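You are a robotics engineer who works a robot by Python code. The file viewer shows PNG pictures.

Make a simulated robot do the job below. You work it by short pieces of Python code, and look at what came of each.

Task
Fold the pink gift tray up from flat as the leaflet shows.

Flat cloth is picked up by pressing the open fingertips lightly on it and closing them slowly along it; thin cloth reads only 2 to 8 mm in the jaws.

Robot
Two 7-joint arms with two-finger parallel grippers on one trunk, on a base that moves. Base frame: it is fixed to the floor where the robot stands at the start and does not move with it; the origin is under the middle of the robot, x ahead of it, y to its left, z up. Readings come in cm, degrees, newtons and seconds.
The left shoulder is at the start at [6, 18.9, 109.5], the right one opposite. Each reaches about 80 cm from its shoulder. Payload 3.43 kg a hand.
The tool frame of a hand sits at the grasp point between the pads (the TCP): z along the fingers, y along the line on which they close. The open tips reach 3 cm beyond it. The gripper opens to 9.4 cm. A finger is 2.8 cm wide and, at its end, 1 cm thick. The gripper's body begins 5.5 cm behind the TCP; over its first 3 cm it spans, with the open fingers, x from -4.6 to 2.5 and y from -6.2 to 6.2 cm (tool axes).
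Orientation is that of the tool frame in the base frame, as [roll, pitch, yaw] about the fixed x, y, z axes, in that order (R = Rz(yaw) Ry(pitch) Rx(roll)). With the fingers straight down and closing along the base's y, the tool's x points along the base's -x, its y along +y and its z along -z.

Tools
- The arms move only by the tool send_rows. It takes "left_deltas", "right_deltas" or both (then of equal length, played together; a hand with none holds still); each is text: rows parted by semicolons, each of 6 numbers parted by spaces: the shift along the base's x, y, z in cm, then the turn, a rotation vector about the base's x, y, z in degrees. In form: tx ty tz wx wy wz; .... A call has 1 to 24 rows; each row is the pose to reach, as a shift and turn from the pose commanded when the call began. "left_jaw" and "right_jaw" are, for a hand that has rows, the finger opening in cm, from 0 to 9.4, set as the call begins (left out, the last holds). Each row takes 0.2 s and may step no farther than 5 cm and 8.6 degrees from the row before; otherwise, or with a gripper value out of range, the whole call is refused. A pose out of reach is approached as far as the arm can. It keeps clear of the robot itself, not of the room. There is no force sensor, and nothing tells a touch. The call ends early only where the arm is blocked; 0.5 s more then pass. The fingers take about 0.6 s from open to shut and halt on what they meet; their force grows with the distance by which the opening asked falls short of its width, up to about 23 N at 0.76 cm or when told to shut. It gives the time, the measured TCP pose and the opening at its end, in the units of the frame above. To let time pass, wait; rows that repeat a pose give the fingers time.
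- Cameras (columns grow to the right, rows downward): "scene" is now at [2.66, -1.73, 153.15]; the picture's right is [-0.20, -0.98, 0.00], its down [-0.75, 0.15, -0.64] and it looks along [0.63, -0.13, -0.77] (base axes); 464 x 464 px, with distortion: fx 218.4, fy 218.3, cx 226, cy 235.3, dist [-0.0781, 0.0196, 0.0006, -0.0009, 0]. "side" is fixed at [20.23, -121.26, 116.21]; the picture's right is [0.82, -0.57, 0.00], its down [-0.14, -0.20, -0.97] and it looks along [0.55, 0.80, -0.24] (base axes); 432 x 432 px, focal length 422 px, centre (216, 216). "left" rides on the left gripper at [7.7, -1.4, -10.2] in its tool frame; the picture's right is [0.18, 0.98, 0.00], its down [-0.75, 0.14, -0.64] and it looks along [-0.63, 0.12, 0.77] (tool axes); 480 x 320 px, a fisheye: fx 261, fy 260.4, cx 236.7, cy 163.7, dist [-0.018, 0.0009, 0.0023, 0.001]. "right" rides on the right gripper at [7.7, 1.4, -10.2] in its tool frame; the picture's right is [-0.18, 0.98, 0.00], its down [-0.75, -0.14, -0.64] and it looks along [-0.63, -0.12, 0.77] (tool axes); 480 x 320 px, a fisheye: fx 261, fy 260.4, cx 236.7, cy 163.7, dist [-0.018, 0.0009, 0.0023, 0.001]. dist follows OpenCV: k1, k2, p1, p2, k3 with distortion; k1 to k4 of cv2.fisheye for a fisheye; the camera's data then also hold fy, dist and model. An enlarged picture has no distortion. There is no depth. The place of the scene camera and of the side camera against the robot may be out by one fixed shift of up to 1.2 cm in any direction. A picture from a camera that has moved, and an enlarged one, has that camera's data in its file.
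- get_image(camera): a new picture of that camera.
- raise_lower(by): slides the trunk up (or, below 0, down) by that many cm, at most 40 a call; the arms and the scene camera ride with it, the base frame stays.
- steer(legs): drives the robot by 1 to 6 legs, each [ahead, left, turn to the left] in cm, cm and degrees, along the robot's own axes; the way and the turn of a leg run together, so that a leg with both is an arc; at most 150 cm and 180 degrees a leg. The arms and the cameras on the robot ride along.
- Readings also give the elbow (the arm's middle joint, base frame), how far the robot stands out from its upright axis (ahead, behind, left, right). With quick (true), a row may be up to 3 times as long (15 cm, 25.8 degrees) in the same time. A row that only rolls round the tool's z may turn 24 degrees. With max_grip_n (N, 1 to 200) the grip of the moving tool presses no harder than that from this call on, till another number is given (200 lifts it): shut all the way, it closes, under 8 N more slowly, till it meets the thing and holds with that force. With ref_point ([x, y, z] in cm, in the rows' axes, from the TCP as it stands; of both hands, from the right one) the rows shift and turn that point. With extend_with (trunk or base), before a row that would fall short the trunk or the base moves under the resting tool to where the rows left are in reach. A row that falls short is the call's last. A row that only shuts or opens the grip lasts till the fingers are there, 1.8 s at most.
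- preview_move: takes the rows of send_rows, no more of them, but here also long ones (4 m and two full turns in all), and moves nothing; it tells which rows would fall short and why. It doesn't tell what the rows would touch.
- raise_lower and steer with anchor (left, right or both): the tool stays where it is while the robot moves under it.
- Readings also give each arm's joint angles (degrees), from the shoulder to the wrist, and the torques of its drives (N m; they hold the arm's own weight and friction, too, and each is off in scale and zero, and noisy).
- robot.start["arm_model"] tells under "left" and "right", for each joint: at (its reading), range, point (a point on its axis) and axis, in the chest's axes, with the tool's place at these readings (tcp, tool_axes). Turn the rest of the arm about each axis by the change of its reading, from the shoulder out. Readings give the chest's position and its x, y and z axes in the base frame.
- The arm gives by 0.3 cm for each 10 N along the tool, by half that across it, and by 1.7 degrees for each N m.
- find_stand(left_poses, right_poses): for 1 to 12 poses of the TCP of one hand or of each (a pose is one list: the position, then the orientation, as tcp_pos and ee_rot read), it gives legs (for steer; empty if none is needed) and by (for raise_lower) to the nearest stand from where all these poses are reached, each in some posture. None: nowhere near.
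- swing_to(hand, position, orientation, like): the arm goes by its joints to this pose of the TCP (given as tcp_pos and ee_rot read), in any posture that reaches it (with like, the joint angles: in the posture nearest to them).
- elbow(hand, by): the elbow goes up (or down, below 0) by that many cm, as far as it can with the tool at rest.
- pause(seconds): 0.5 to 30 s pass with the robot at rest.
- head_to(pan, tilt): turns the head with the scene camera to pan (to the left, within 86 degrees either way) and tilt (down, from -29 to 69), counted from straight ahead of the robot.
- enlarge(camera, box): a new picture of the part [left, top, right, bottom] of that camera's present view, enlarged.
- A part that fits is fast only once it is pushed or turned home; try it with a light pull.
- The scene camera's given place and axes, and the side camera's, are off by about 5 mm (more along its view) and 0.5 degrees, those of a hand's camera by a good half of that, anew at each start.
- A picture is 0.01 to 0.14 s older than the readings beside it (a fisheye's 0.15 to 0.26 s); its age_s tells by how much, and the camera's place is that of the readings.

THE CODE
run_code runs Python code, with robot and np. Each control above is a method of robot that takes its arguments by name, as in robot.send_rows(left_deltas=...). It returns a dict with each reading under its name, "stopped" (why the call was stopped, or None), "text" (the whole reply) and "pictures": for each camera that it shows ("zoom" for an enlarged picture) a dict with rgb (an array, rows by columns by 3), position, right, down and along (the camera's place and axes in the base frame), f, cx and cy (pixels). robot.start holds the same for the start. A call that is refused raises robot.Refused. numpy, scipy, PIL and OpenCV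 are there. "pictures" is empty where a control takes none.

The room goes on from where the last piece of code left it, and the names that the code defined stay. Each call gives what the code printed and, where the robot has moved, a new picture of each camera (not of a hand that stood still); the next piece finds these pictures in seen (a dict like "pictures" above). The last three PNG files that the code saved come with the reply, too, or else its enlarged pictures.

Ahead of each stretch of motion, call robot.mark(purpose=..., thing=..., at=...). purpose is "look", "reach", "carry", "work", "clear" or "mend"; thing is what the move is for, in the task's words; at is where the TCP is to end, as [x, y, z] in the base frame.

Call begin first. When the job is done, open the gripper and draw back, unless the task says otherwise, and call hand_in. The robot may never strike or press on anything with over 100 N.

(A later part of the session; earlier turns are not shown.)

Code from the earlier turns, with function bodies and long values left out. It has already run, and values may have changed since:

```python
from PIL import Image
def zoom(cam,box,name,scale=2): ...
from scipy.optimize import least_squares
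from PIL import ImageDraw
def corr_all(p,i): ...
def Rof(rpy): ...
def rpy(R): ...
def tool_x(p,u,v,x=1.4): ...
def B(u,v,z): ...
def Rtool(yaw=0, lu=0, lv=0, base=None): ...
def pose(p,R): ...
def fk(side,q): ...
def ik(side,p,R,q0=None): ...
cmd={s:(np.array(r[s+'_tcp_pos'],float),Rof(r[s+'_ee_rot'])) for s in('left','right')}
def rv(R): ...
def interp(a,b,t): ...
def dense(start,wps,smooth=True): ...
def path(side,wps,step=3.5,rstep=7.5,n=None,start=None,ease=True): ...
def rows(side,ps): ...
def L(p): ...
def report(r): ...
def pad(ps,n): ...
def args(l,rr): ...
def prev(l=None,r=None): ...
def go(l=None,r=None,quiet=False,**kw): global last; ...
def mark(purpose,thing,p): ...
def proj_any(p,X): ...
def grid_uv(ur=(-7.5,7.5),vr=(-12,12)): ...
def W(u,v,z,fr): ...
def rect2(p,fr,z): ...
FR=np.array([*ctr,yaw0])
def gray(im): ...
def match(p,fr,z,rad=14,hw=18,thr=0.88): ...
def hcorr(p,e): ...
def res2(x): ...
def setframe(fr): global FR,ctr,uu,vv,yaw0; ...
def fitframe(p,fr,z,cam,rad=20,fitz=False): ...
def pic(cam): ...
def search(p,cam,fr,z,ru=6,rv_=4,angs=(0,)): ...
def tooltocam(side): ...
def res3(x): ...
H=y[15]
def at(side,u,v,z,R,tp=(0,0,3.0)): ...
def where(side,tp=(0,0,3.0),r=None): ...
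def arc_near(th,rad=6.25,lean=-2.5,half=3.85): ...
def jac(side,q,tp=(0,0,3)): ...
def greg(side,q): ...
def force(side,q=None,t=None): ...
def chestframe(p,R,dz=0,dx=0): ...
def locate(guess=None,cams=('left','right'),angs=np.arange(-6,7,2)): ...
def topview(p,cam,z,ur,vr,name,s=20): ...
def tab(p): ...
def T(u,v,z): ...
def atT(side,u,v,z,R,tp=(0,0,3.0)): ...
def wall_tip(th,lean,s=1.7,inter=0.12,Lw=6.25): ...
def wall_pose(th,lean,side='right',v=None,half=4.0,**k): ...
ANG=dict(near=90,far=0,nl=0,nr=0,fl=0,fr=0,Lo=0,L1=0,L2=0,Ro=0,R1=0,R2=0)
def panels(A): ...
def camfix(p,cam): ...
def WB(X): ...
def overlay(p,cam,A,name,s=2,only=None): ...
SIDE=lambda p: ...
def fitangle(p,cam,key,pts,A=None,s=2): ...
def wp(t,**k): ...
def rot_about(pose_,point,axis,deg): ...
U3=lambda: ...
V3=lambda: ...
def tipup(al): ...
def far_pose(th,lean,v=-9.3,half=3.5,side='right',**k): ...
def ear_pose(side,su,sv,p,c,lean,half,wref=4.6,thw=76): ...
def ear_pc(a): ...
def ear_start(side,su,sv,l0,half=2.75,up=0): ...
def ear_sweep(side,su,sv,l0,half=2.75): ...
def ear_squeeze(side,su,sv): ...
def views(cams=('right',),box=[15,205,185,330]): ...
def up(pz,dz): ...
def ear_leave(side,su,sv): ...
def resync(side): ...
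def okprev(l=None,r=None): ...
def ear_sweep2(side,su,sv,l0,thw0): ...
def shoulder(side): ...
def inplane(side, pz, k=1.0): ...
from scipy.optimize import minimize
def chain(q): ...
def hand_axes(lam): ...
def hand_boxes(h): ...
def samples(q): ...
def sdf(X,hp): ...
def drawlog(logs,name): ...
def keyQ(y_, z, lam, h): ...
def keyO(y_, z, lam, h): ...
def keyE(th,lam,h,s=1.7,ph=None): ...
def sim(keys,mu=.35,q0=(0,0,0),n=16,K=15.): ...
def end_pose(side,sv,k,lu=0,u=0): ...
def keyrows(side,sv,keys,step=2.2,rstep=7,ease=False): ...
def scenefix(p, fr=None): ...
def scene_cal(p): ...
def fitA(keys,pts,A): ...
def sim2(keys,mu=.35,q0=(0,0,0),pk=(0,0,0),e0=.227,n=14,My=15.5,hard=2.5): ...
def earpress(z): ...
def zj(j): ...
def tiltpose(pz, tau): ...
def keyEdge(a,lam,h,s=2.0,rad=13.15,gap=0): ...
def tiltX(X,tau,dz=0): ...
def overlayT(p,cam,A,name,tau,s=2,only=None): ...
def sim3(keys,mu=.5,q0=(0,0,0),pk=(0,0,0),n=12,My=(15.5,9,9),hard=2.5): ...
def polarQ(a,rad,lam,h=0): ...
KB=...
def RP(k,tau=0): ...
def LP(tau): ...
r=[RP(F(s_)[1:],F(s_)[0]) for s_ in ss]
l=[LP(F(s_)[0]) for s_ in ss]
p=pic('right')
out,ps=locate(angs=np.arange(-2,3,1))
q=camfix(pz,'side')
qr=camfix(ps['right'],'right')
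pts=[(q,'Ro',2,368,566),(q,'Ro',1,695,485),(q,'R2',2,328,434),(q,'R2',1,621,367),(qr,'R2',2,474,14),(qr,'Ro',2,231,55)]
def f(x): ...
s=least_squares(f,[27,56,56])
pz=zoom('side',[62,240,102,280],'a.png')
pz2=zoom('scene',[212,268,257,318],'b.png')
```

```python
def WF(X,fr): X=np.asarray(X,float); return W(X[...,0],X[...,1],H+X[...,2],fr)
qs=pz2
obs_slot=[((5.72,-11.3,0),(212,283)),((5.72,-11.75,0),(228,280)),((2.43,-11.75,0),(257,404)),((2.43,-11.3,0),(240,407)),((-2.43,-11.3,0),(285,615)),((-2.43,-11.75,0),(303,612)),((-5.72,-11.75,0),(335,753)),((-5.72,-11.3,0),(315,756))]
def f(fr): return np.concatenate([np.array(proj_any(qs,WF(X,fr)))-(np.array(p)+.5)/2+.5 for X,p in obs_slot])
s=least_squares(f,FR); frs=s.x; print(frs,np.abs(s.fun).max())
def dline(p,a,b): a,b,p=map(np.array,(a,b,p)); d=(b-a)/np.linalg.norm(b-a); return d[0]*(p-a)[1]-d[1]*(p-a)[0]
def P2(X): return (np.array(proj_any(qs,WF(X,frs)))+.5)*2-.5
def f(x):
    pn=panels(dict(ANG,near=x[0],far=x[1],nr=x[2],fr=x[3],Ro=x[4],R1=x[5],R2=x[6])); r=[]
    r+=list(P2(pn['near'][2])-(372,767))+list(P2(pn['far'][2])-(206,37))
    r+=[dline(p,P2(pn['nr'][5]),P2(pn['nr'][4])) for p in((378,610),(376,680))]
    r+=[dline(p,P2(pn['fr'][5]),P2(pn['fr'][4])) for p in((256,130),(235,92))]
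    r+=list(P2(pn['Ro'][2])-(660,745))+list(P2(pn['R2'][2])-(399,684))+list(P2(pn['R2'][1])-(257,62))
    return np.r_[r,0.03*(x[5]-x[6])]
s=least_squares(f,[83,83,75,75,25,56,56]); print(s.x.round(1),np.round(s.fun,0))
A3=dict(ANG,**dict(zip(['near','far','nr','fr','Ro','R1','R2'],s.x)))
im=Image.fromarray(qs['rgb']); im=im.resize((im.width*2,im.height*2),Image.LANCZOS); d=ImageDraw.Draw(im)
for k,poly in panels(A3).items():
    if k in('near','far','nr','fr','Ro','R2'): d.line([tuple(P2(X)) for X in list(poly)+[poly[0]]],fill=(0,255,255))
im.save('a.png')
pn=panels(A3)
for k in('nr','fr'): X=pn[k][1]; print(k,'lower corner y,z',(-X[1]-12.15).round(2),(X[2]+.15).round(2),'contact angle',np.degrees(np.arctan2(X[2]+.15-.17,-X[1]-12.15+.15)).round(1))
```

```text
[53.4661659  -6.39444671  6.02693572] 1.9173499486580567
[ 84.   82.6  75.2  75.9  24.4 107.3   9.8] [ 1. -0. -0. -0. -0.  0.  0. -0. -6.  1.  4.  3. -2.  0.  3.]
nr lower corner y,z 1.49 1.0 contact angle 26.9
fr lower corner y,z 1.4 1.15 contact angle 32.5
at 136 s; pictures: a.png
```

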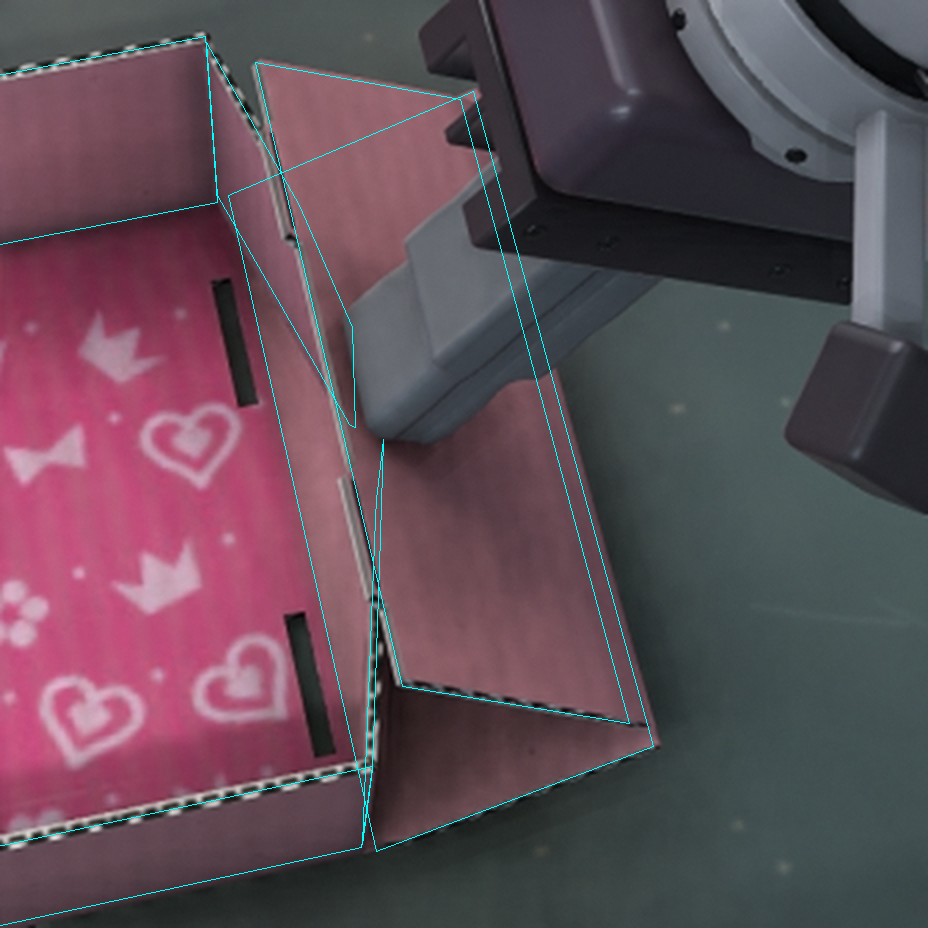

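```python
EO=np.array([(.3,0.9),(.3,6.9),(.65,7.22),(4.5,7.22),(5.8,4.72),(6.0,0.95),(.3,0.9)])
EP=np.concatenate([a+np.linspace(0,1,max(2,int(np.linalg.norm(b-a)/.16)),endpoint=False)[:,None]*(b-a) for a,b in zip(EO[:-1],EO[1:])])
def earpts(a,t):
    y=-.28+EP[:,1]*np.cos(a)+.1; z=EP[:,0]*np.sin(t)+EP[:,1]*np.sin(a)*np.cos(t)-.04; u=7.7+EP[:,0]*np.cos(t)-EP[:,1]*np.sin(a)*np.sin(t)
    return np.c_[y,z],u
def earcon(x):
    X,u=earpts(x[3],x[4]); p,ts=chain(x); out=[]
    for j,ln in enumerate((6.4,.65,6.15)):
        d=np.array([np.cos(ts[j]),np.sin(ts[j])]); s_=(X-p[j])@d; n_=(X-p[j])@[-d[1],d[0]]
        Ln=ln+(.35*((u>2.5)&(u<5.65))-.15 if j==2 else 0)
        out.append((np.hypot(s_-np.clip(s_,0,Ln),n_)-.2,s_,n_))
    return out
def sim4(keys,mu=.6,mub=.7,q0=(24.4,105,12,75,83.5),pk=(25,107,30),n=12,My=(20,13,13),hard=1.5,a0=77):
    My=np.array(My,float); ty=np.radians(13); q=np.radians(q0).astype(float); peak=np.maximum(np.radians(pk),ty); log=[]; hp0=np.array(keys[0],float); kc=50
    sc=np.array([.1,.2,.2,.15,.1]); t0=np.radians(83.5); a0=np.radians(a0)
    for k0,k1 in zip(keys[:-1],keys[1:]):
        fmax=0
        for t in np.arange(1,n+1)/n:
            hp=np.array(k0)+(np.array(k1)-np.array(k0))*t
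            rest=(peak-ty)/2; Mp=My+hard*(peak-1); kk=Mp/(peak-rest)
            d0,a0_,b0=sdf(samples(q),hp0); i0=[np.argmin(np.where(a0_<0,d0,9)),np.argmin(np.where(a0_>=0,d0,9))] if hp0[3]>0.05 else [np.argmin(d0)]
            N0=[kc*max(-d0[i],0) for i in i0]
            ec0=earcon(q); j0=[np.argmin(c[0]) for c in ec0]; M0=[2*kc*max(-c[0][j],0) for c,j in zip(ec0,j0)]
            def E(xs):
                x=xs*sc; e=0
                for i in range(3):
                    e+= .5*kk[i]*(peak[i]-rest[i])**2+Mp[i]*(x[i]-peak[i])+.5*hard*(x[i]-peak[i])**2 if x[i]>peak[i] else .5*kk[i]*(x[i]-rest[i])**2
                d,a,b=sdf(samples(x),hp)
                for m in ((a<0,a>=0) if hp[3]>0.05 else (a<99,)):
                    if m.any(): e+=.5*kc*max(-d[m].min(),0)**2
                for i,N in zip(i0,N0):
                    if N>0: e+=mu*N*np.sqrt((a[i]-a0_[i]-np.sign(a0_[i])*(hp[3]-hp0[3]))**2+(b[i]-b0[i])**2+1e-4)
                for c,c0_,j,N in zip(earcon(x),ec0,j0,M0):
                    e+=kc*max(-c[0].min(),0)**2
                    if N>0: e+=mub*N*np.sqrt((c[1][j]-c0_[1][j])**2+(c[2][j]-c0_[2][j])**2+1e-4)
                e+=4.6*(x[3]-a0)**2+ (2*25*(x[4]-t0) if x[4]>t0 else 2*25*(x[4]-t0)+1500*(x[4]-t0)**2)+3000*max(0,x[4]-1.59)**2
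                e+=3000*max(0,-x[0])**2+3000*max(0,x[0]-np.pi/2)**2+3000*max(0,x[1]-2.6)**2
                return e
            for rep in range(6):
                xs=q/sc; q=minimize(E,xs,method='SLSQP',bounds=list(zip(xs-.2,xs+.2)),options=dict(maxiter=30,ftol=1e-6)).x*sc
                if np.abs(q/sc-xs).max()<.19: break
            peak=np.maximum(peak,q[:3]); hp0=hp; fmax=max(fmax,kc*max(-sdf(samples(q),hp)[0].min(),0))
        log.append((hp,q.copy(),fmax))
    return log
def drawlog4(logs,name,S_=19,cols=4):
    Wd=380; n=len(logs[0]); im=Image.new('RGB',(Wd*cols,320*((n+cols-1)//cols)),'white'); d=ImageDraw.Draw(im)
    for i in range(n):
        o=np.array([(i%cols)*Wd+135,(i//cols)*320+270]); f=lambda X:[tuple(o+S_*np.array([x,-z])) for x,z in X]
        hp=logs[0][i][0]; A,Bx=hand_axes(hp[2]); d.line(f([(-7,-.15),(11.2,-.15)]),fill='gray')
        for a0,a1,b0,b1 in hand_boxes(hp[3])[:4]: d.polygon(f([hp[:2]+a*A+b*Bx for a,b in((a0,b0),(a1,b0),(a1,b1),(a0,b1))]),outline='black')
        for j,(lg,c) in enumerate(zip(logs,('red','blue','green'))):
            q=lg[i][1]; d.line(f(chain(q)[0]),fill=c,width=2); d.line(f(earpts(q[3],q[4])[0]),fill=c)
            d.text(tuple(o+[-120,8+11*j]),'%d: %s N=%.1f'%(i+1,np.degrees(q).round(0),lg[i][2]),fill=c)
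    im.save(name)
def show(lg): return [(*np.degrees([q_[0],q_[1]+q_[2],q_[3]]).round(0).astype(int).tolist(),round(float(f_))) for hp,q_,f_ in lg]
import time; t0_=time.time()
lg=sim4([k for _,k in KB[2:]],q0=(7.4,15,15,75,83.5),pk=(25,45,40),n=8,a0=75); print(show(lg),time.time()-t0_)
print(where('right'))
```

```text
[(8, 35, 75, 0), (13, 45, 75, 1), (25, 38, 75, 3), (41, 32, 80, 4), (56, 32, 84, 4), (69, 32, 87, 3), (82, 33, 89, 3)] 4.635161876678467
[ -0.3  -14.19   6.02]
at 136 s; pictures: none, as the robot has not moved
```

```python
for mub,a0 in ((.8,73),(1.0,74),(1.2,75)):
    lg=sim4([k for _,k in KB[2:]],q0=(7.4,15,15,a0,83.5),pk=(25,45,40),n=14,a0=a0,mub=mub); print(mub,show(lg))
```

```text
0.8 [(8, 35, 73, 0), (13, 45, 73, 1), (26, 38, 73, 3), (41, 33, 80, 4), (55, 32, 84, 4), (69, 32, 87, 3), (82, 33, 89, 3)]
1.0 [(8, 35, 74, 0), (13, 45, 74, 1), (25, 38, 74, 3), (41, 33, 79, 4), (55, 32, 84, 4), (69, 32, 87, 4), (82, 33, 89, 3)]
1.2 [(8, 35, 75, 0), (13, 45, 75, 1), (26, 38, 75, 3), (41, 33, 79, 3), (55, 32, 83, 4), (69, 32, 87, 4), (82, 33, 89, 3)]
at 136 s; pictures: none, as the robot has not moved
```

```python
def sim4(keys,mu=.6,mub=.7,q0=(24.4,105,12,75,83.5),pk=(25,107,30),n=12,My=(20,13,13),hard=1.5,a0=76,it=3):
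    My=np.array(My,float); ty=np.radians(13); q=np.radians(q0).astype(float); peak=np.maximum(np.radians(pk),ty); log=[]; hp0=np.array(keys[0],float); kc=50
    sc=np.array([.1,.2,.2,.15,.1]); t0=np.radians(83.5); a0=np.radians(a0)
    for k0,k1 in zip(keys[:-1],keys[1:]):
        fmax=0
        for t in np.arange(1,n+1)/n:
            hp=np.array(k0)+(np.array(k1)-np.array(k0))*t
            rest=(peak-ty)/2; Mp=My+hard*(peak-1); kk=Mp/(peak-rest)
            d0,a0_,b0=sdf(samples(q),hp0); ec0=earcon(q); qs_=q.copy(); dN,ecN=d0,ec0
            for _ in range(it):
                i0=[np.argmin(np.where(a0_<0,dN,9)),np.argmin(np.where(a0_>=0,dN,9))] if hp[3]>0.05 else [np.argmin(dN)]
                N0=[kc*max(-dN[i],0) for i in i0]; j0=[np.argmin(c[0]) for c in ecN]; M0=[2*kc*max(-c[0][j],0) for c,j in zip(ecN,j0)]
                def E(xs):
                    x=xs*sc; e=0
                    for i in range(3):
                        e+= .5*kk[i]*(peak[i]-rest[i])**2+Mp[i]*(x[i]-peak[i])+.5*hard*(x[i]-peak[i])**2 if x[i]>peak[i] else .5*kk[i]*(x[i]-rest[i])**2
                    d,a,b=sdf(samples(x),hp)
                    for m in ((a<0,a>=0) if hp[3]>0.05 else (a<99,)):
                        if m.any(): e+=.5*kc*max(-d[m].min(),0)**2
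                    for i,N in zip(i0,N0):
                        if N>0: e+=mu*N*np.sqrt((a[i]-a0_[i]-np.sign(a0_[i])*(hp[3]-hp0[3]))**2+(b[i]-b0[i])**2+2e-5)
                    for c,c0_,j,N in zip(earcon(x),ec0,j0,M0):
                        e+=kc*max(-c[0].min(),0)**2
                        if N>0: e+=mub*N*np.sqrt((c[1][j]-c0_[1][j])**2+(c[2][j]-c0_[2][j])**2+2e-5)
                    e+=4.6*(x[3]-a0)**2+1.2*np.sqrt((x[3]-qs_[3])**2+1e-6)+(2*25*(x[4]-t0) if x[4]>t0 else 2*25*(x[4]-t0)+4000*(x[4]-t0)**2)+3000*max(0,x[4]-1.59)**2
                    e+=3000*max(0,-x[0])**2+3000*max(0,x[0]-np.pi/2)**2+3000*max(0,x[1]-2.6)**2
                    return e
                for rep in range(6):
                    xs=q/sc; q=minimize(E,xs,method='SLSQP',bounds=list(zip(xs-.2,xs+.2)),options=dict(maxiter=25,ftol=1e-6)).x*sc
                    if np.abs(q/sc-xs).max()<.19: break
                dN=sdf(samples(q),hp)[0]; ecN=earcon(q)
            peak=np.maximum(peak,q[:3]); hp0=hp; fmax=max(fmax,kc*max(-dN.min(),0))
        log.append((hp,q.copy(),fmax))
    return log
t0_=time.time()
for mub,a0 in ((.8,74),(1.0,74)):
    lg=sim4([k for _,k in KB[3:]],q0=(13,22,22,a0,83.5),pk=(25,45,40),n=14,a0=a0,mub=mub,mu=.4); print(mub,show(lg),time.time()-t0_)
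```

```text
0.8 [(13, 44, 74, 1), (26, 38, 74, 3), (40, 34, 79, 4), (55, 32, 84, 5), (69, 33, 87, 4), (81, 33, 89, 3)] 6.548501253128052
1.0 [(13, 44, 74, 1), (26, 38, 74, 3), (40, 35, 79, 5), (55, 33, 83, 6), (69, 33, 87, 4), (81, 33, 89, 3)] 12.37746810913086
at 136 s; pictures: none, as the robot has not moved
```

```python
from scipy.optimize import brentq
def twokey(th,G,sc_=0.7,h=2.5,ph2=14):
    t=np.radians(th); c1=6.4*np.array([np.cos(t),np.sin(t)]); K=c1*6.47/6.4+.15*np.array([np.sin(t),-np.cos(t)]); s_=np.radians(30)
    for _ in range(10):
        a=np.pi-s_-np.radians(ph2); c2=c1+.65*np.array([np.cos(a),np.sin(a)]); n=np.array([np.sin(s_),np.cos(s_)]); d=np.array(G)+.15*n-c2; s_=np.arctan2(d[1],-d[0])
    face=n@c2+.15-.05
    def g(lam):
        A,Bx=hand_axes(lam); return n@(K-sc_*Bx-2*h*A)-face
    lam=brentq(g,0,70); A,Bx=hand_axes(lam); T_=K-sc_*Bx
    return keyO(*T_,lam,h),np.degrees(s_)
KT=[]
for th,G in ((21,(0.75,6.1)),(26,(0.3,6.1)),(32,(-0.1,6.15)),(40,(-0.15,6.35)),(50,(-0.15,6.7)),(62,(-0.15,7.1))):
    k,s_=twokey(th,G,0.7 if th<45 else 0.9); KT.append(k); A,Bx=hand_axes(k[2]); print(th,np.round(k,2),round(s_,1),'T',(np.array(k[:2])+2.5*A).round(2),'Q',(np.array(k[:2])-3.6*A).round(2))
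k_now=[2.1,6.17,35,0]; S1=[5.4,4.4,40,0]; S2=keyQ(2.9,6.35,45,2.5)
keys=[k_now,[3.9,5.3,37,0],S1,[*S1[:3],2.5],S2]+KT+[keyO(1.2,5.3,28,2.5),keyO(0.6,5.0,23,2.5),keyO(0.5,4.5,15,2.5)]
prev(r=[RP(k) for k in keys[1:]])
logs=[]
for mu,mub,sh in ((.6,.9,(0,0)),(.3,.9,(0.2,0.25)),(1.0,.7,(-.2,-.25))):
    lg=sim4([keys[0]]+[np.array(k)+[*sh,0,0] for k in keys[1:]],mu=mu,mub=mub,n=8,it=2); logs.append(lg); print(mu,mub,sh,show(lg))
drawlog4(logs,'a.png')
```

```text
21 [ 3.88  3.54 47.16  2.5 ] 36.0 T [5.58 1.7 ] Q [1.43 6.18]
26 [ 3.56  3.86 42.23  2.5 ] 31.1 T [5.41 2.18] Q [0.89 6.28]
32 [ 3.16  4.27 37.56  2.5 ] 26.5 T [5.14 2.75] Q [0.3  6.46]
40 [ 2.6   4.89 34.73  2.5 ] 23.8 T [4.65 3.47] Q [-0.36  6.94]
50 [ 1.72  5.58 35.62  2.5 ] 22.8 T [3.75 4.13] Q [-1.21  7.68]
62 [ 0.63  6.43 36.97  2.5 ] 24.6 T [2.63 4.92] Q [-2.24  8.59]
PREVIEW 0 13 every row is in reach
0.6 0.9 (0, 0) [(7, 119, 75, 2), (4, 111, 75, 2), (18, 112, 75, 2), (13, 115, 75, 2), (21, 124, 81, 4), (26, 124, 87, 4), (32, 123, 92, 4), (40, 117, 88, 4), (50, 108, 83, 3), (62, 94, 86, 3), (78, 89, 88, 4), (84, 93, 89, 4), (85, 106, 89, 3)]
0.3 0.9 (0.2, 0.25) [(9, 115, 75, 2), (7, 105, 75, 2), (14, 111, 75, 2), (10, 113, 75, 2), (14, 123, 75, 14), (11, 126, 75, 13), (8, 113, 78, 5), (11, 114, 78, 5), (9, 121, 78, 4), (12, 124, 78, 3), (13, 130, 81, 3), (11, 136, 83, 3), (10, 141, 83, 2)]
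1.0 0.7 (-0.2, -0.25) [(4, 123, 75, 2), (0, 116, 75, 2), (22, 112, 75, 2), (18, 115, 75, 2), (25, 125, 91, 6), (31, 125, 101, 8), (35, 124, 106, 9), (43, 118, 96, 9), (53, 108, 84, 8), (65, 94, 86, 6), (80, 90, 89, 5), (86, 93, 89, 3), (87, 106, 90, 2)]
at 136 s; pictures: scene, side, a.png
```

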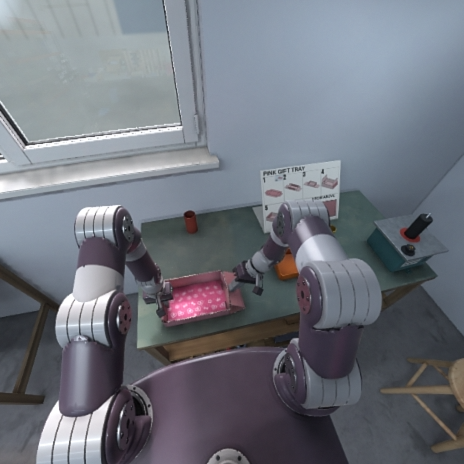

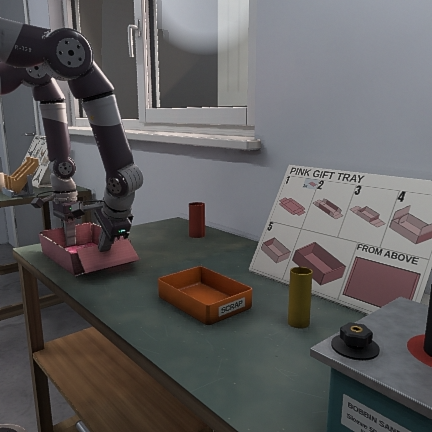

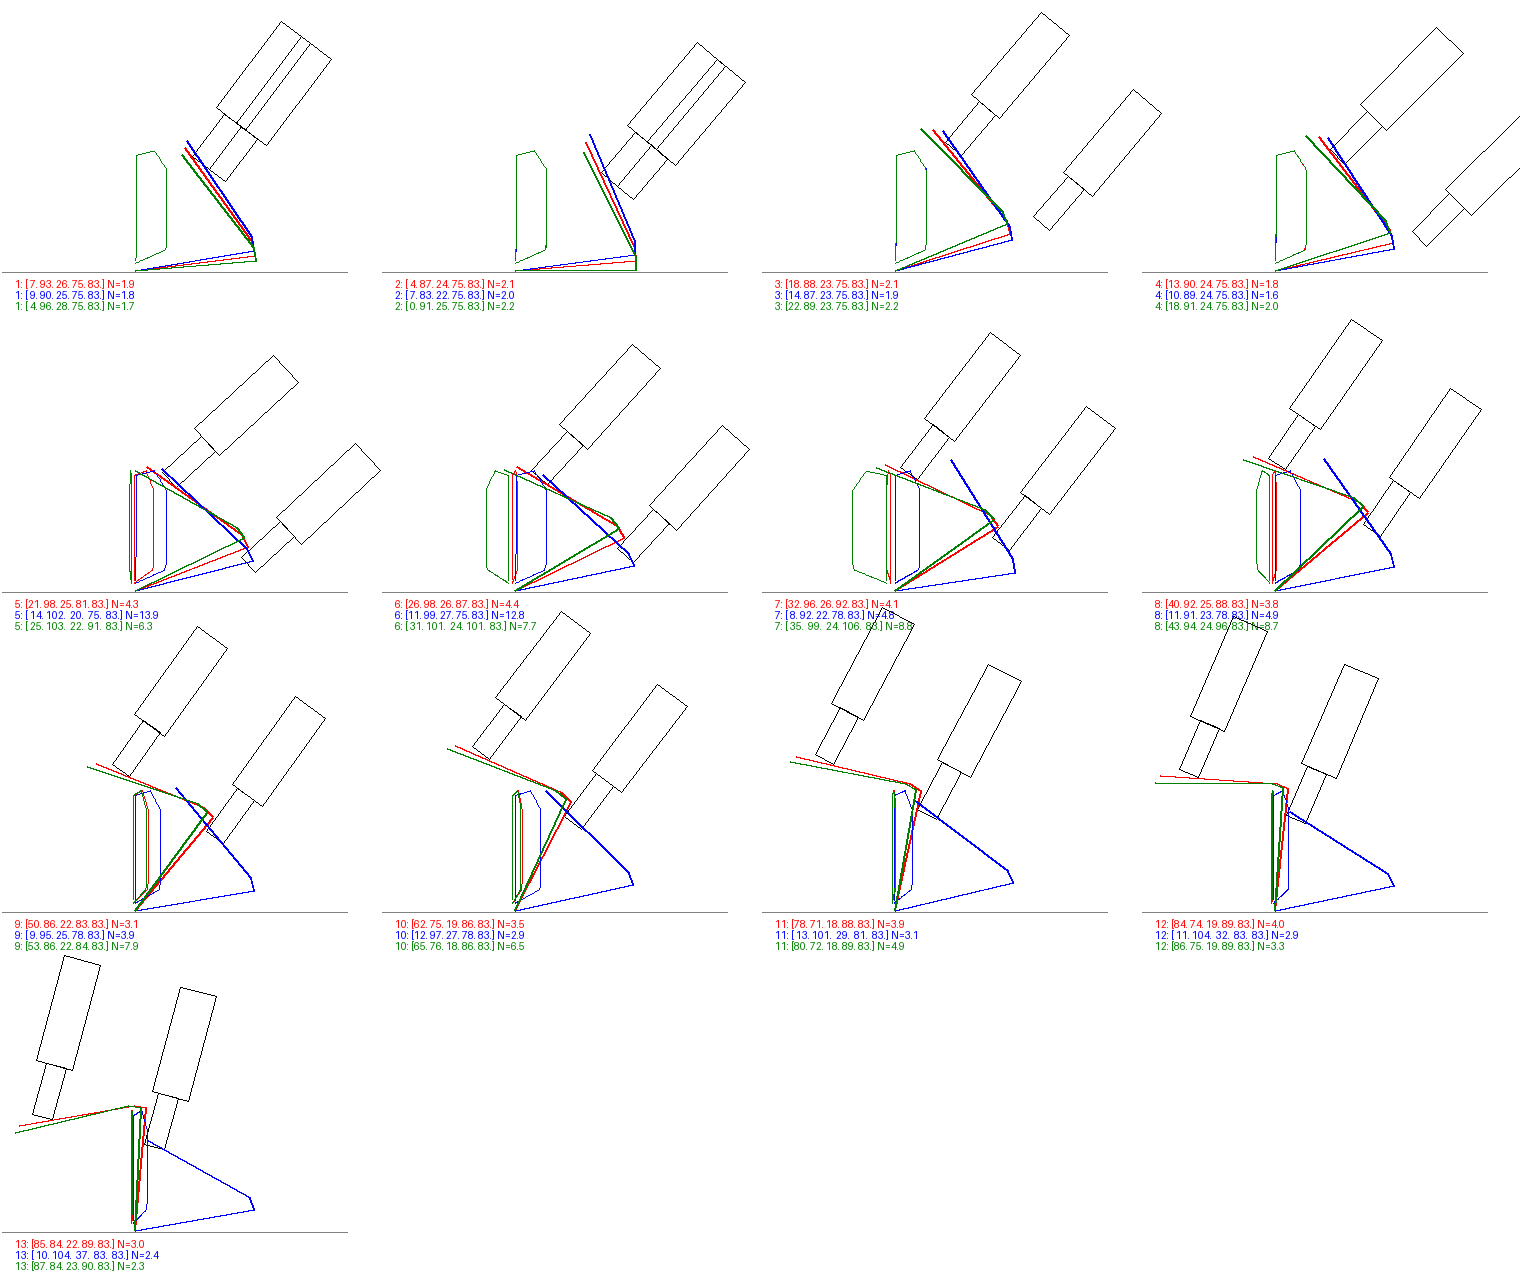

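```python
def RP(k,tau=0,dy=0.25): return tiltpose(end_pose('right',-1,np.array(k,float)+[dy,-0.05,0,0]),tau)
r=path('right',[RP([3.9,5.3,40,0],dy=.1),RP([5.45,3.8,45,0],dy=.1)],n=4)
okprev(r=r)
mark('mend','right end wall of the pink gift tray (take it between both fingers)',r[-1][0])
o=go(r=r)
o=go(r=[cmd['right']],right_jaw=5.0)
print(where('right'))
pz=zoom('side',[55,210,145,300],'a.png')
p=pic('right'); Image.fromarray(p['rgb']).resize((960,640),Image.LANCZOS).save('b.png')
pz2=zoom('scene',[212,268,267,323],'c.png')
```

```text
PREVIEW 0 4 every row is in reach
left uvz [ 0.09 11.42 80.23] err [ 0.08 -0.15  0.25] rot err [ 0.2 -0.3  0.3] jaw 1.24 q [-7.1, 65.2, -6.6, 117.1, -1.8, 3.9, 8.6] tq [-0.67, -15.46, -7.75, -0.66, 0.04, -0.06, -0.06]
right uvz [ -0.25 -19.5   82.17] err [-0.2   0.34  0.39] rot err [ 0.  -0.1  0.3] jaw 0.0 q [19.3, 42.6, 54.0, 68.8, 59.3, 51.2, -72.5] tq [-0.79, -12.39, -6.59, -1.81, 0.35, 0.54, -0.05]
t 136.8 stopped None chest [14.8, -13.27, 115.59]
left uvz [ 0.1  11.43 80.22] err [ 0.09 -0.15  0.24] rot err [ 0.1 -0.5  0.3] jaw 1.24 q [-7.0, 65.2, -6.5, 117.2, -1.8, 3.6, 8.5] tq [-0.6, -15.57, -8.1, -0.38, 0.16, 0.02, -0.02]
right uvz [ -0.3  -19.54  82.17] err [-0.25  0.31  0.39] rot err [-0.  -0.   0.4] jaw 4.96 q [19.4, 42.7, 54.0, 68.7, 59.2, 51.2, -72.4] tq [-0.69, -12.16, -6.81, -1.87, 0.33, 0.97, -0.01]
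t 137.6 stopped None chest [14.8, -13.26, 115.58]
[ -0.32 -17.42   3.77]
at 138 s; pictures: scene, right, side, a.png, b.png, c.png
```

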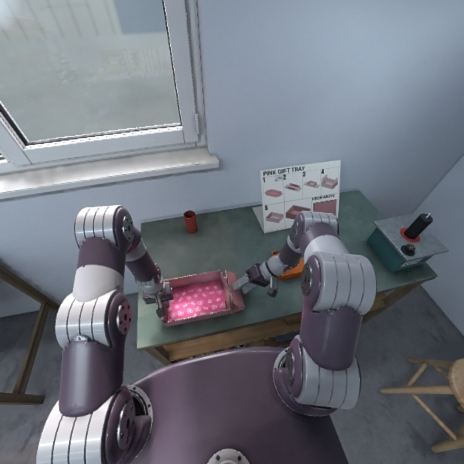

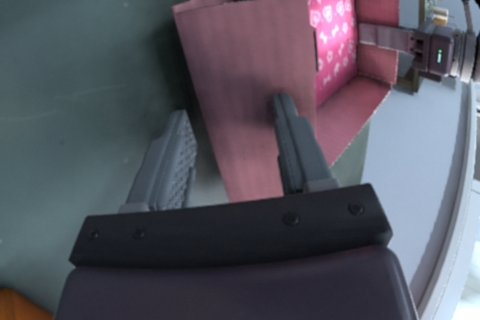

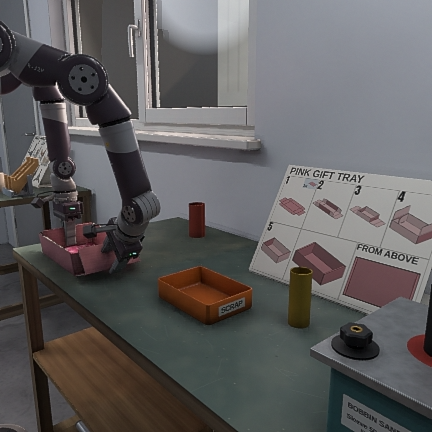

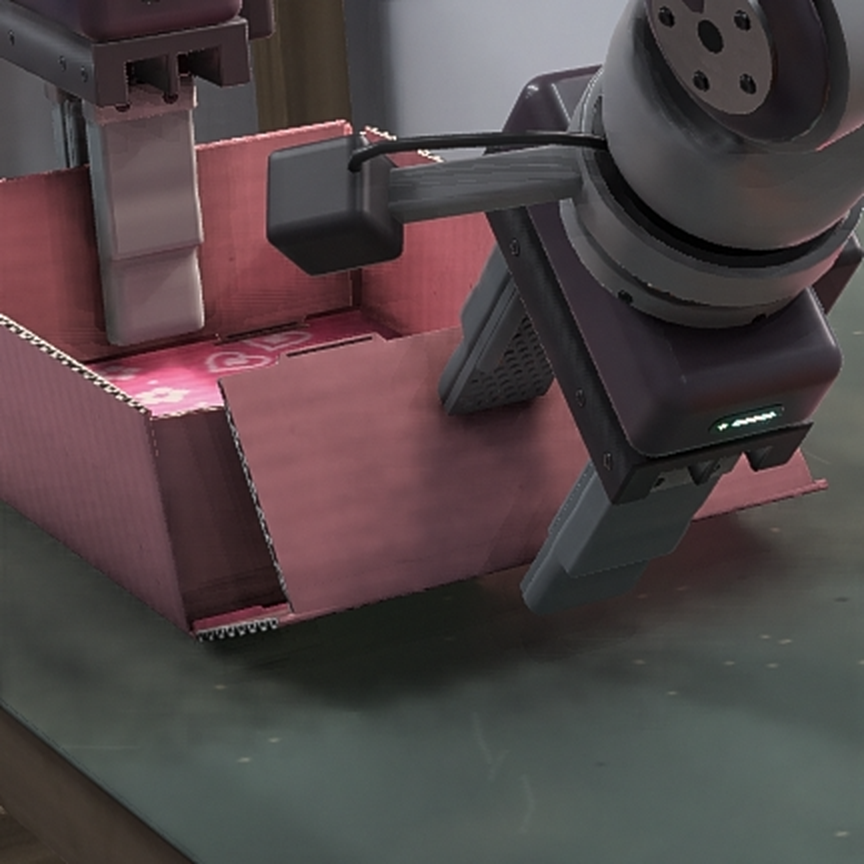

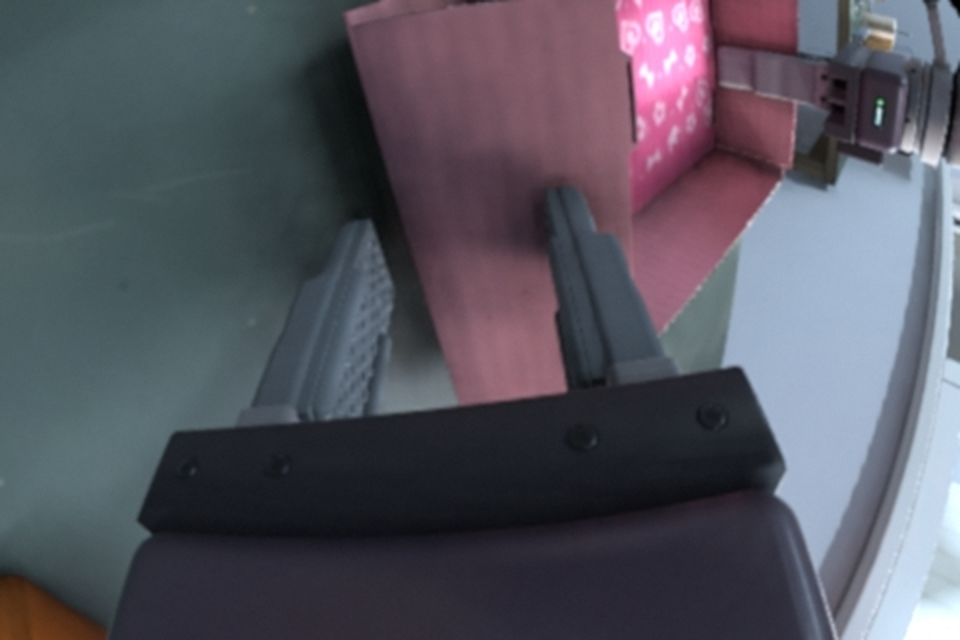

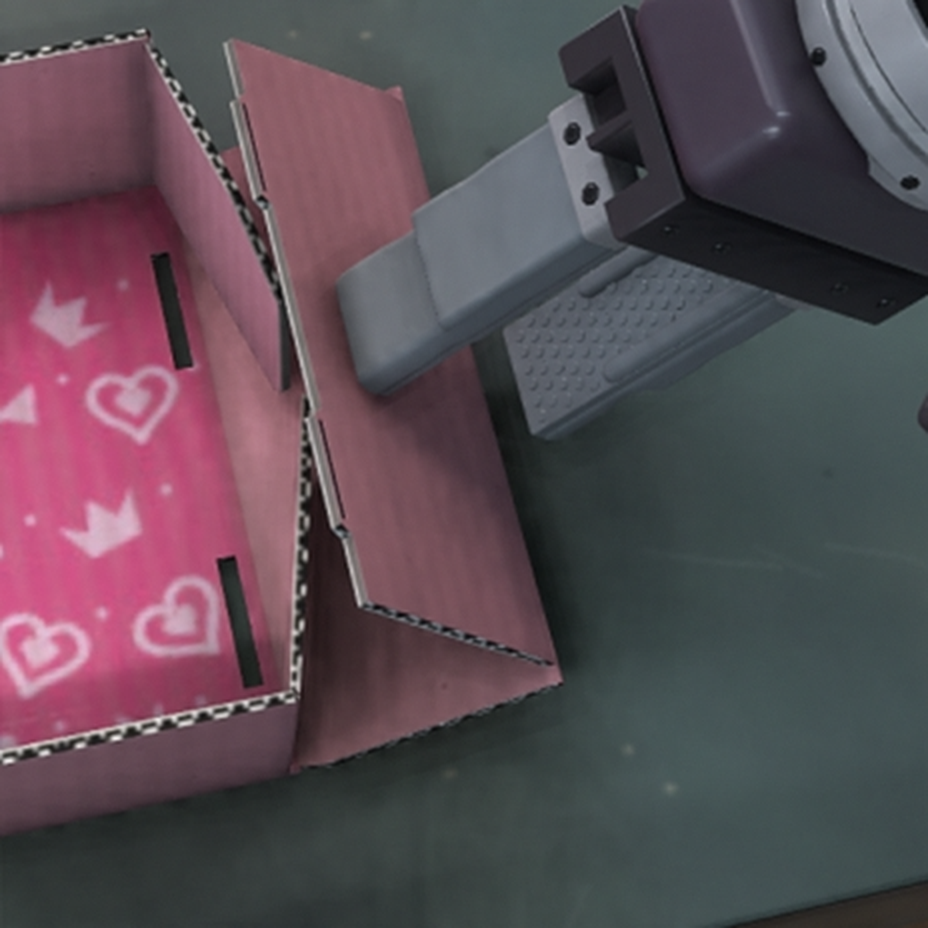

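```python
def scenefit(qs,slots,obs,x0,keys):
    S=[(5.72,-11.3,0),(5.72,-11.75,0),(2.43,-11.75,0),(2.43,-11.3,0),(-2.43,-11.3,0),(-2.43,-11.75,0),(-5.72,-11.75,0),(-5.72,-11.3,0)]
    s=least_squares(lambda fr:np.concatenate([(np.array(proj_any(qs,WF(X,fr)))+.5)*2-.5-p for X,p in zip(S,slots)]),FR); fr=s.x
    return fr,(lambda X:(np.array(proj_any(qs,WF(X,fr)))+.5)*2-.5)
frs,Psc=scenefit(pz2,[(151,256),(167,253),(192,366),(176,368),(217,559),(235,557),(263,684),(245,686)],None,None,None)
qsd=camfix(pz,'side')
# side camera: shift so that the tray's near right foot and wall top agree
def Psd0(X,d): return (np.array(proj_any(qsd,WF(np.asarray(X,float)+[d[0],0,d[1]],FR)))+.5)*2-.5
def f(x):
    pn=panels(dict(ANG,near=x[0],Ro=x[1],R1=x[2],R2=x[3])); d=x[4:6]; r=[]
    r+=list(Psc(pn['near'][2])-(294,697))+list(Psc(pn['Ro'][2])-(563,683))+list(Psc(pn['Ro'][1])-(400,88))+list(Psc(pn['R2'][2])-(362,605))+list(Psc(pn['R2'][1])-(228,42))
    r+=list(Psd0(pn['near'][2],d)-(150,411))+list(Psd0(pn['near'][3],d)-(195,633))+list(Psd0(pn['Ro'][2],d)-(278,626))+list(Psd0(pn['Ro'][1],d)-(827,486))+list(Psd0(pn['R2'][2],d)-(220,382))
    A,Bx=hand_axes(45); c=x[6:8]; fp=lambda yz,u: np.array([u+x[8],-12.15-yz[0],yz[1]-.15])
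    r+=list(Psc(fp(c+2.48*A,1.3))-(503,330))+list(Psc(fp(c+2.48*A,-1.3))-(533,434))+list(Psc(fp(c-2.48*A,-1.3))-(385,395))
    r+=list(Psd0(fp(c+2.48*A,-1.3),d)-(521,598))+list(Psd0(fp(c-2.48*A,-1.3),d)-(452,416))
    return np.r_[r,0.02*(x[2]-x[3])]
s=least_squares(f,[84,20,95,15,0,0,5.3,3.9,0]); print(s.x.round(2)); print(np.round(s.fun))
q_=np.radians(s.x[1:4]); print(chain(q_)[0].round(2)); A,Bx=hand_axes(45); print('T',(s.x[6:8]+2.48*A).round(2),'P',(s.x[6:8]-2.48*A).round(2))
```

```text
[ 8.4050e+01  2.0210e+01  1.0748e+02  4.2100e+00  3.6000e-01 -2.0000e-02
  5.2300e+00  3.7200e+00 -4.2000e-01]
[  3.  -2.  -5.  -0.  -5.   3.   4.   4.  -0.   1.  -0.   4.  -1.  -0.
   0.  -2.   1.   1.  -3.   0.  -2.   4.  -4.  -2.   6.   2.   1. -11.
   2.   8.   2.]
[[0.   0.  ]
 [6.01 2.21]
 [5.61 2.73]
 [1.5  7.3 ]]
T [6.98 1.96] P [3.47 5.47]
at 138 s; pictures: none, as the robot has not moved
```

```python
KT=[]
for th,G,sc_ in ((21,(0.7,6.05),.8),(26,(0.25,6.08),.8),(32,(-0.1,6.15),.8),(40,(-0.15,6.3),.8),(50,(-0.15,6.6),.9),(62,(-0.15,6.9),1.0)):
    k,s_=twokey(th,G,sc_,ph2=8); KT.append(k); A,Bx=hand_axes(k[2]); print(th,np.round(k,2),round(s_,1),'T',(np.array(k[:2])+2.5*A).round(2),'Q',(np.array(k[:2])-3.6*A).round(2))
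def RP(k,dy=0.35,dz=0.0): return end_pose('right',-1,np.array(k,float)+[dy,dz,0,0],u=0.2)
r=[RP(k) for k in (keyO(6.75,1.6,46.5,2.5),keyO(6.25,1.4,47.5,2.5),KT[0],(np.array(KT[0])+KT[1])/2,KT[1])]
okprev(r=r)
mark('work','right end wall of the pink gift tray (lift it past the ears)',r[-1][0])
o=go(r=r)
print(where('right'))
pz=zoom('side',[55,210,145,300],'a.png')
p=pic('right'); Image.fromarray(p['rgb']).resize((960,640),Image.LANCZOS).save('b.png')
pz2=zoom('scene',[212,268,267,323],'c.png')
```

```text
21 [ 3.81  3.48 47.49  2.5 ] 36.0 T [5.5  1.64] Q [1.38 6.13]
26 [ 3.5   3.81 42.79  2.5 ] 31.3 T [5.34 2.11] Q [0.86 6.26]
32 [ 3.11  4.23 38.51  2.5 ] 27.1 T [5.07 2.68] Q [0.3  6.47]
40 [ 2.55  4.84 35.29  2.5 ] 24.0 T [4.59 3.39] Q [-0.39  6.92]
50 [ 1.7   5.54 34.56  2.5 ] 22.4 T [3.76 4.12] Q [-1.26  7.58]
62 [ 0.55  6.28 35.43  2.5 ] 22.6 T [2.59 4.83] Q [-2.38  8.36]
PREVIEW 0 5 every row is in reach
left uvz [ 0.09 11.47 80.21] err [ 0.08 -0.1   0.23] rot err [ 0.1 -0.4  0.3] jaw 1.24 q [-7.0, 65.2, -6.5, 117.1, -1.7, 3.7, 8.5] tq [-1.11, -15.68, -7.58, 0.09, 0.14, -0.23, -0.11]
right uvz [ 1.000e-02 -1.779e+01  8.226e+01] err [-0.14  0.28  0.34] rot err [-0.3 -0.   0.2] jaw 5.04 q [15.6, 40.2, 55.0, 70.4, 61.6, 47.9, -71.2] tq [-0.82, -12.15, -6.9, -1.78, 0.32, 1.08, 0.02]
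t 139.1 stopped None chest [14.8, -13.23, 115.58]
[  0.   -15.76   3.77]
at 139 s; pictures: scene, right, side, a.png, b.png, c.png
```

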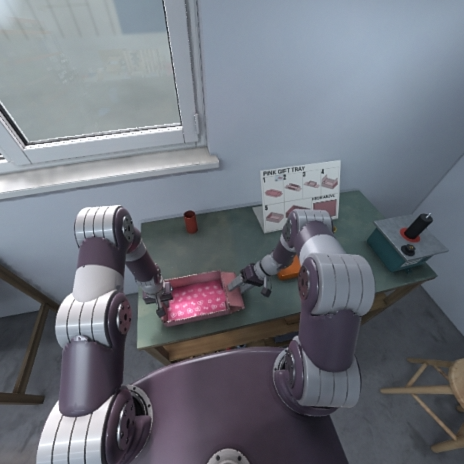

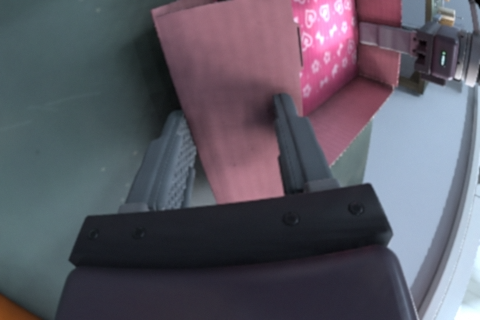

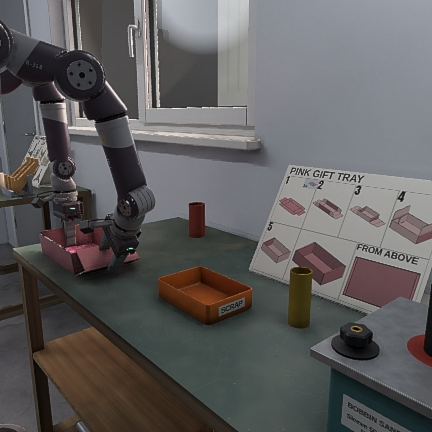

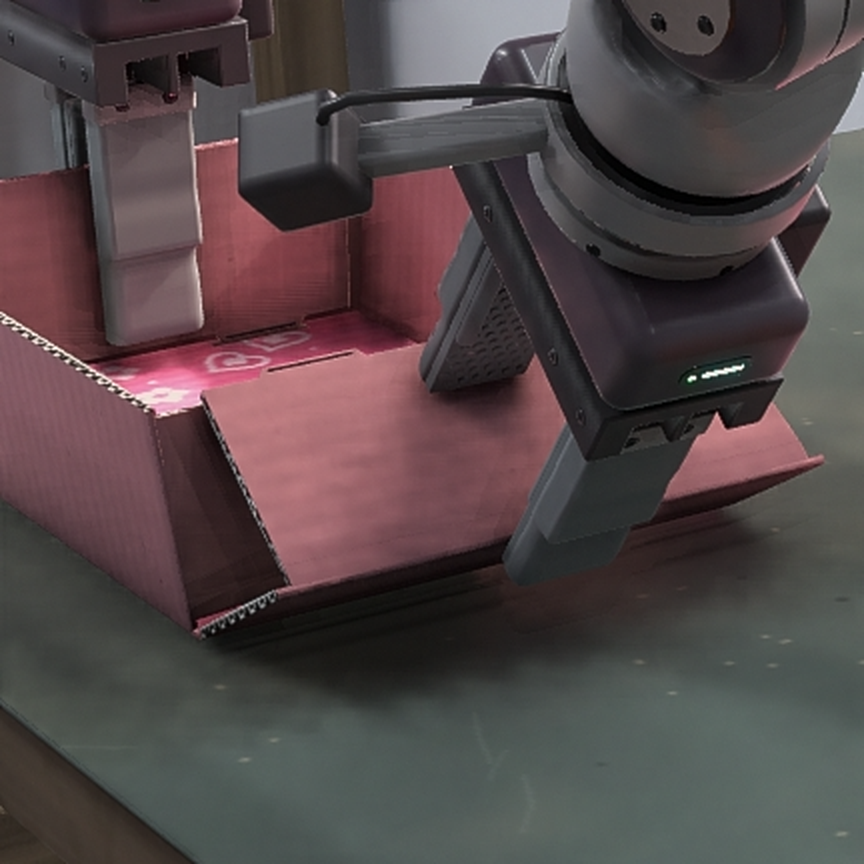

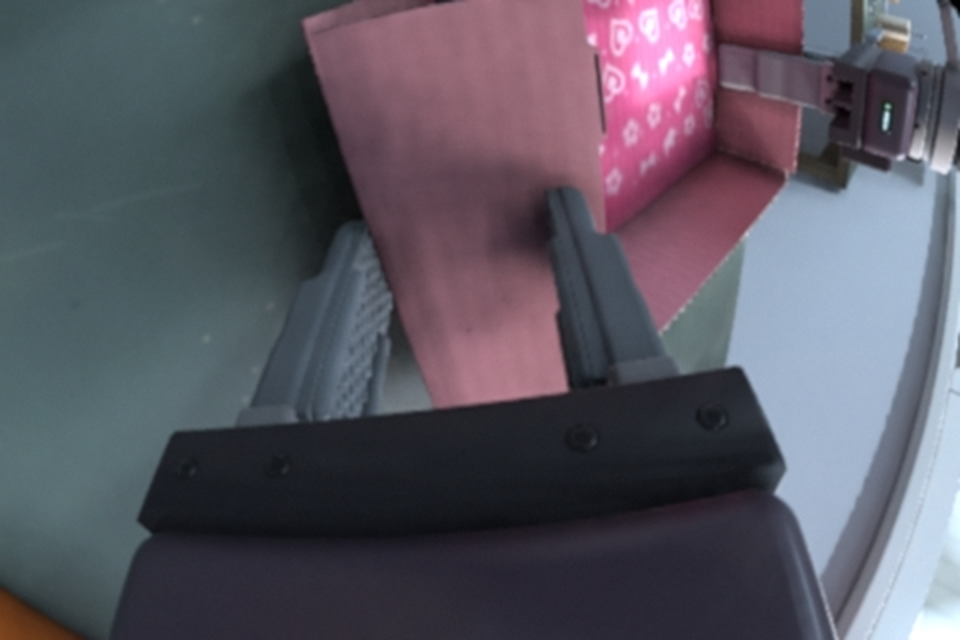

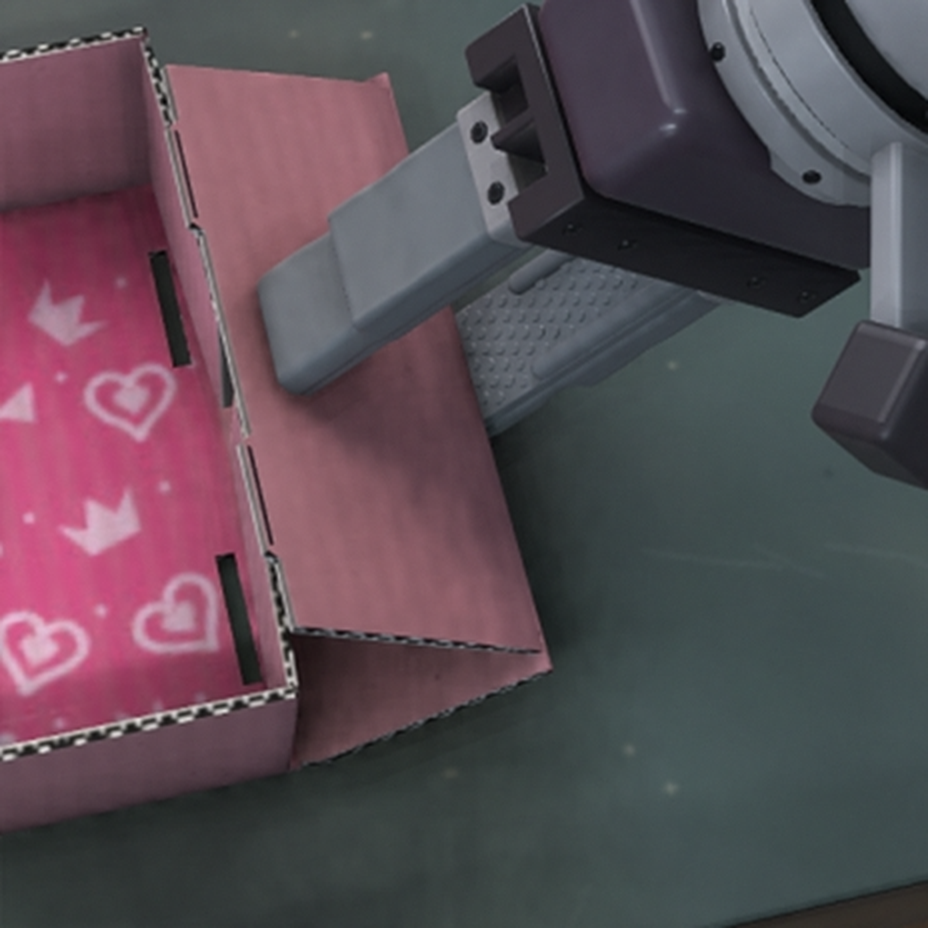

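```python
K2=[twokey(32,(-0.1,6.15),.8,ph2=6)[0],twokey(41,(-0.15,6.25),.8,ph2=6)[0],twokey(52,(-0.15,6.45),.9,ph2=6)[0],twokey(64,(-0.15,6.85),1.0,ph2=6)[0],keyO(1.3,5.25,35,2.5),keyO(0.45,5.4,34,2.5),keyO(0.25,5.3,29,2.5),keyO(0.25,5.1,23,2.5),keyO(0.3,4.7,17,2.5)]
print(np.round(K2,2))
r=[RP(k,dy=0.3) for k in K2]
okprev(r=r)
mark('work','right end wall of the pink gift tray (raise it, roll the inner wall over the ears)',r[-1][0])
o=go(r=r)
print(where('right'))
pz=zoom('side',[45,205,135,295],'a.png')
p=pic('right'); Image.fromarray(p['rgb']).resize((960,640),Image.LANCZOS).save('b.png')
pz2=zoom('scene',[197,263,257,323],'c.png')
```

```text
[[ 3.11  4.23 38.46  2.5 ]
 [ 2.46  4.88 34.27  2.5 ]
 [ 1.5   5.56 31.93  2.5 ]
 [ 0.34  6.34 34.4   2.5 ]
 [-0.75  6.68 35.    2.5 ]
 [-1.62  6.8  34.    2.5 ]
 [-1.94  6.51 29.    2.5 ]
 [-2.05  6.08 23.    2.5 ]
 [-2.09  5.43 17.    2.5 ]]
PREVIEW 0 9 every row is in reach
left uvz [ 0.1  11.49 80.2 ] err [ 0.09 -0.08  0.22] rot err [ 0.2 -0.4  0.2] jaw 1.24 q [-7.1, 65.2, -6.6, 117.0, -1.9, 3.8, 8.8] tq [-0.18, -15.6, -8.03, -0.16, 0.06, 0.11, -0.12]
right uvz [  0.15 -10.86  84.44] err [-0.    0.41  0.23] rot err [-0.2  0.1  0.4] jaw 5.05 q [-8.3, 30.8, 46.7, 86.3, 52.1, 21.3, -40.9] tq [-0.01, -11.14, -7.44, -2.92, 0.29, 0.17, -0.02]
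t 141.4 stopped None chest [14.69, -13.08, 115.61]
[ 0.14 -9.99  5.29]
at 141 s; pictures: scene, right, side, a.png, b.png, c.png
```

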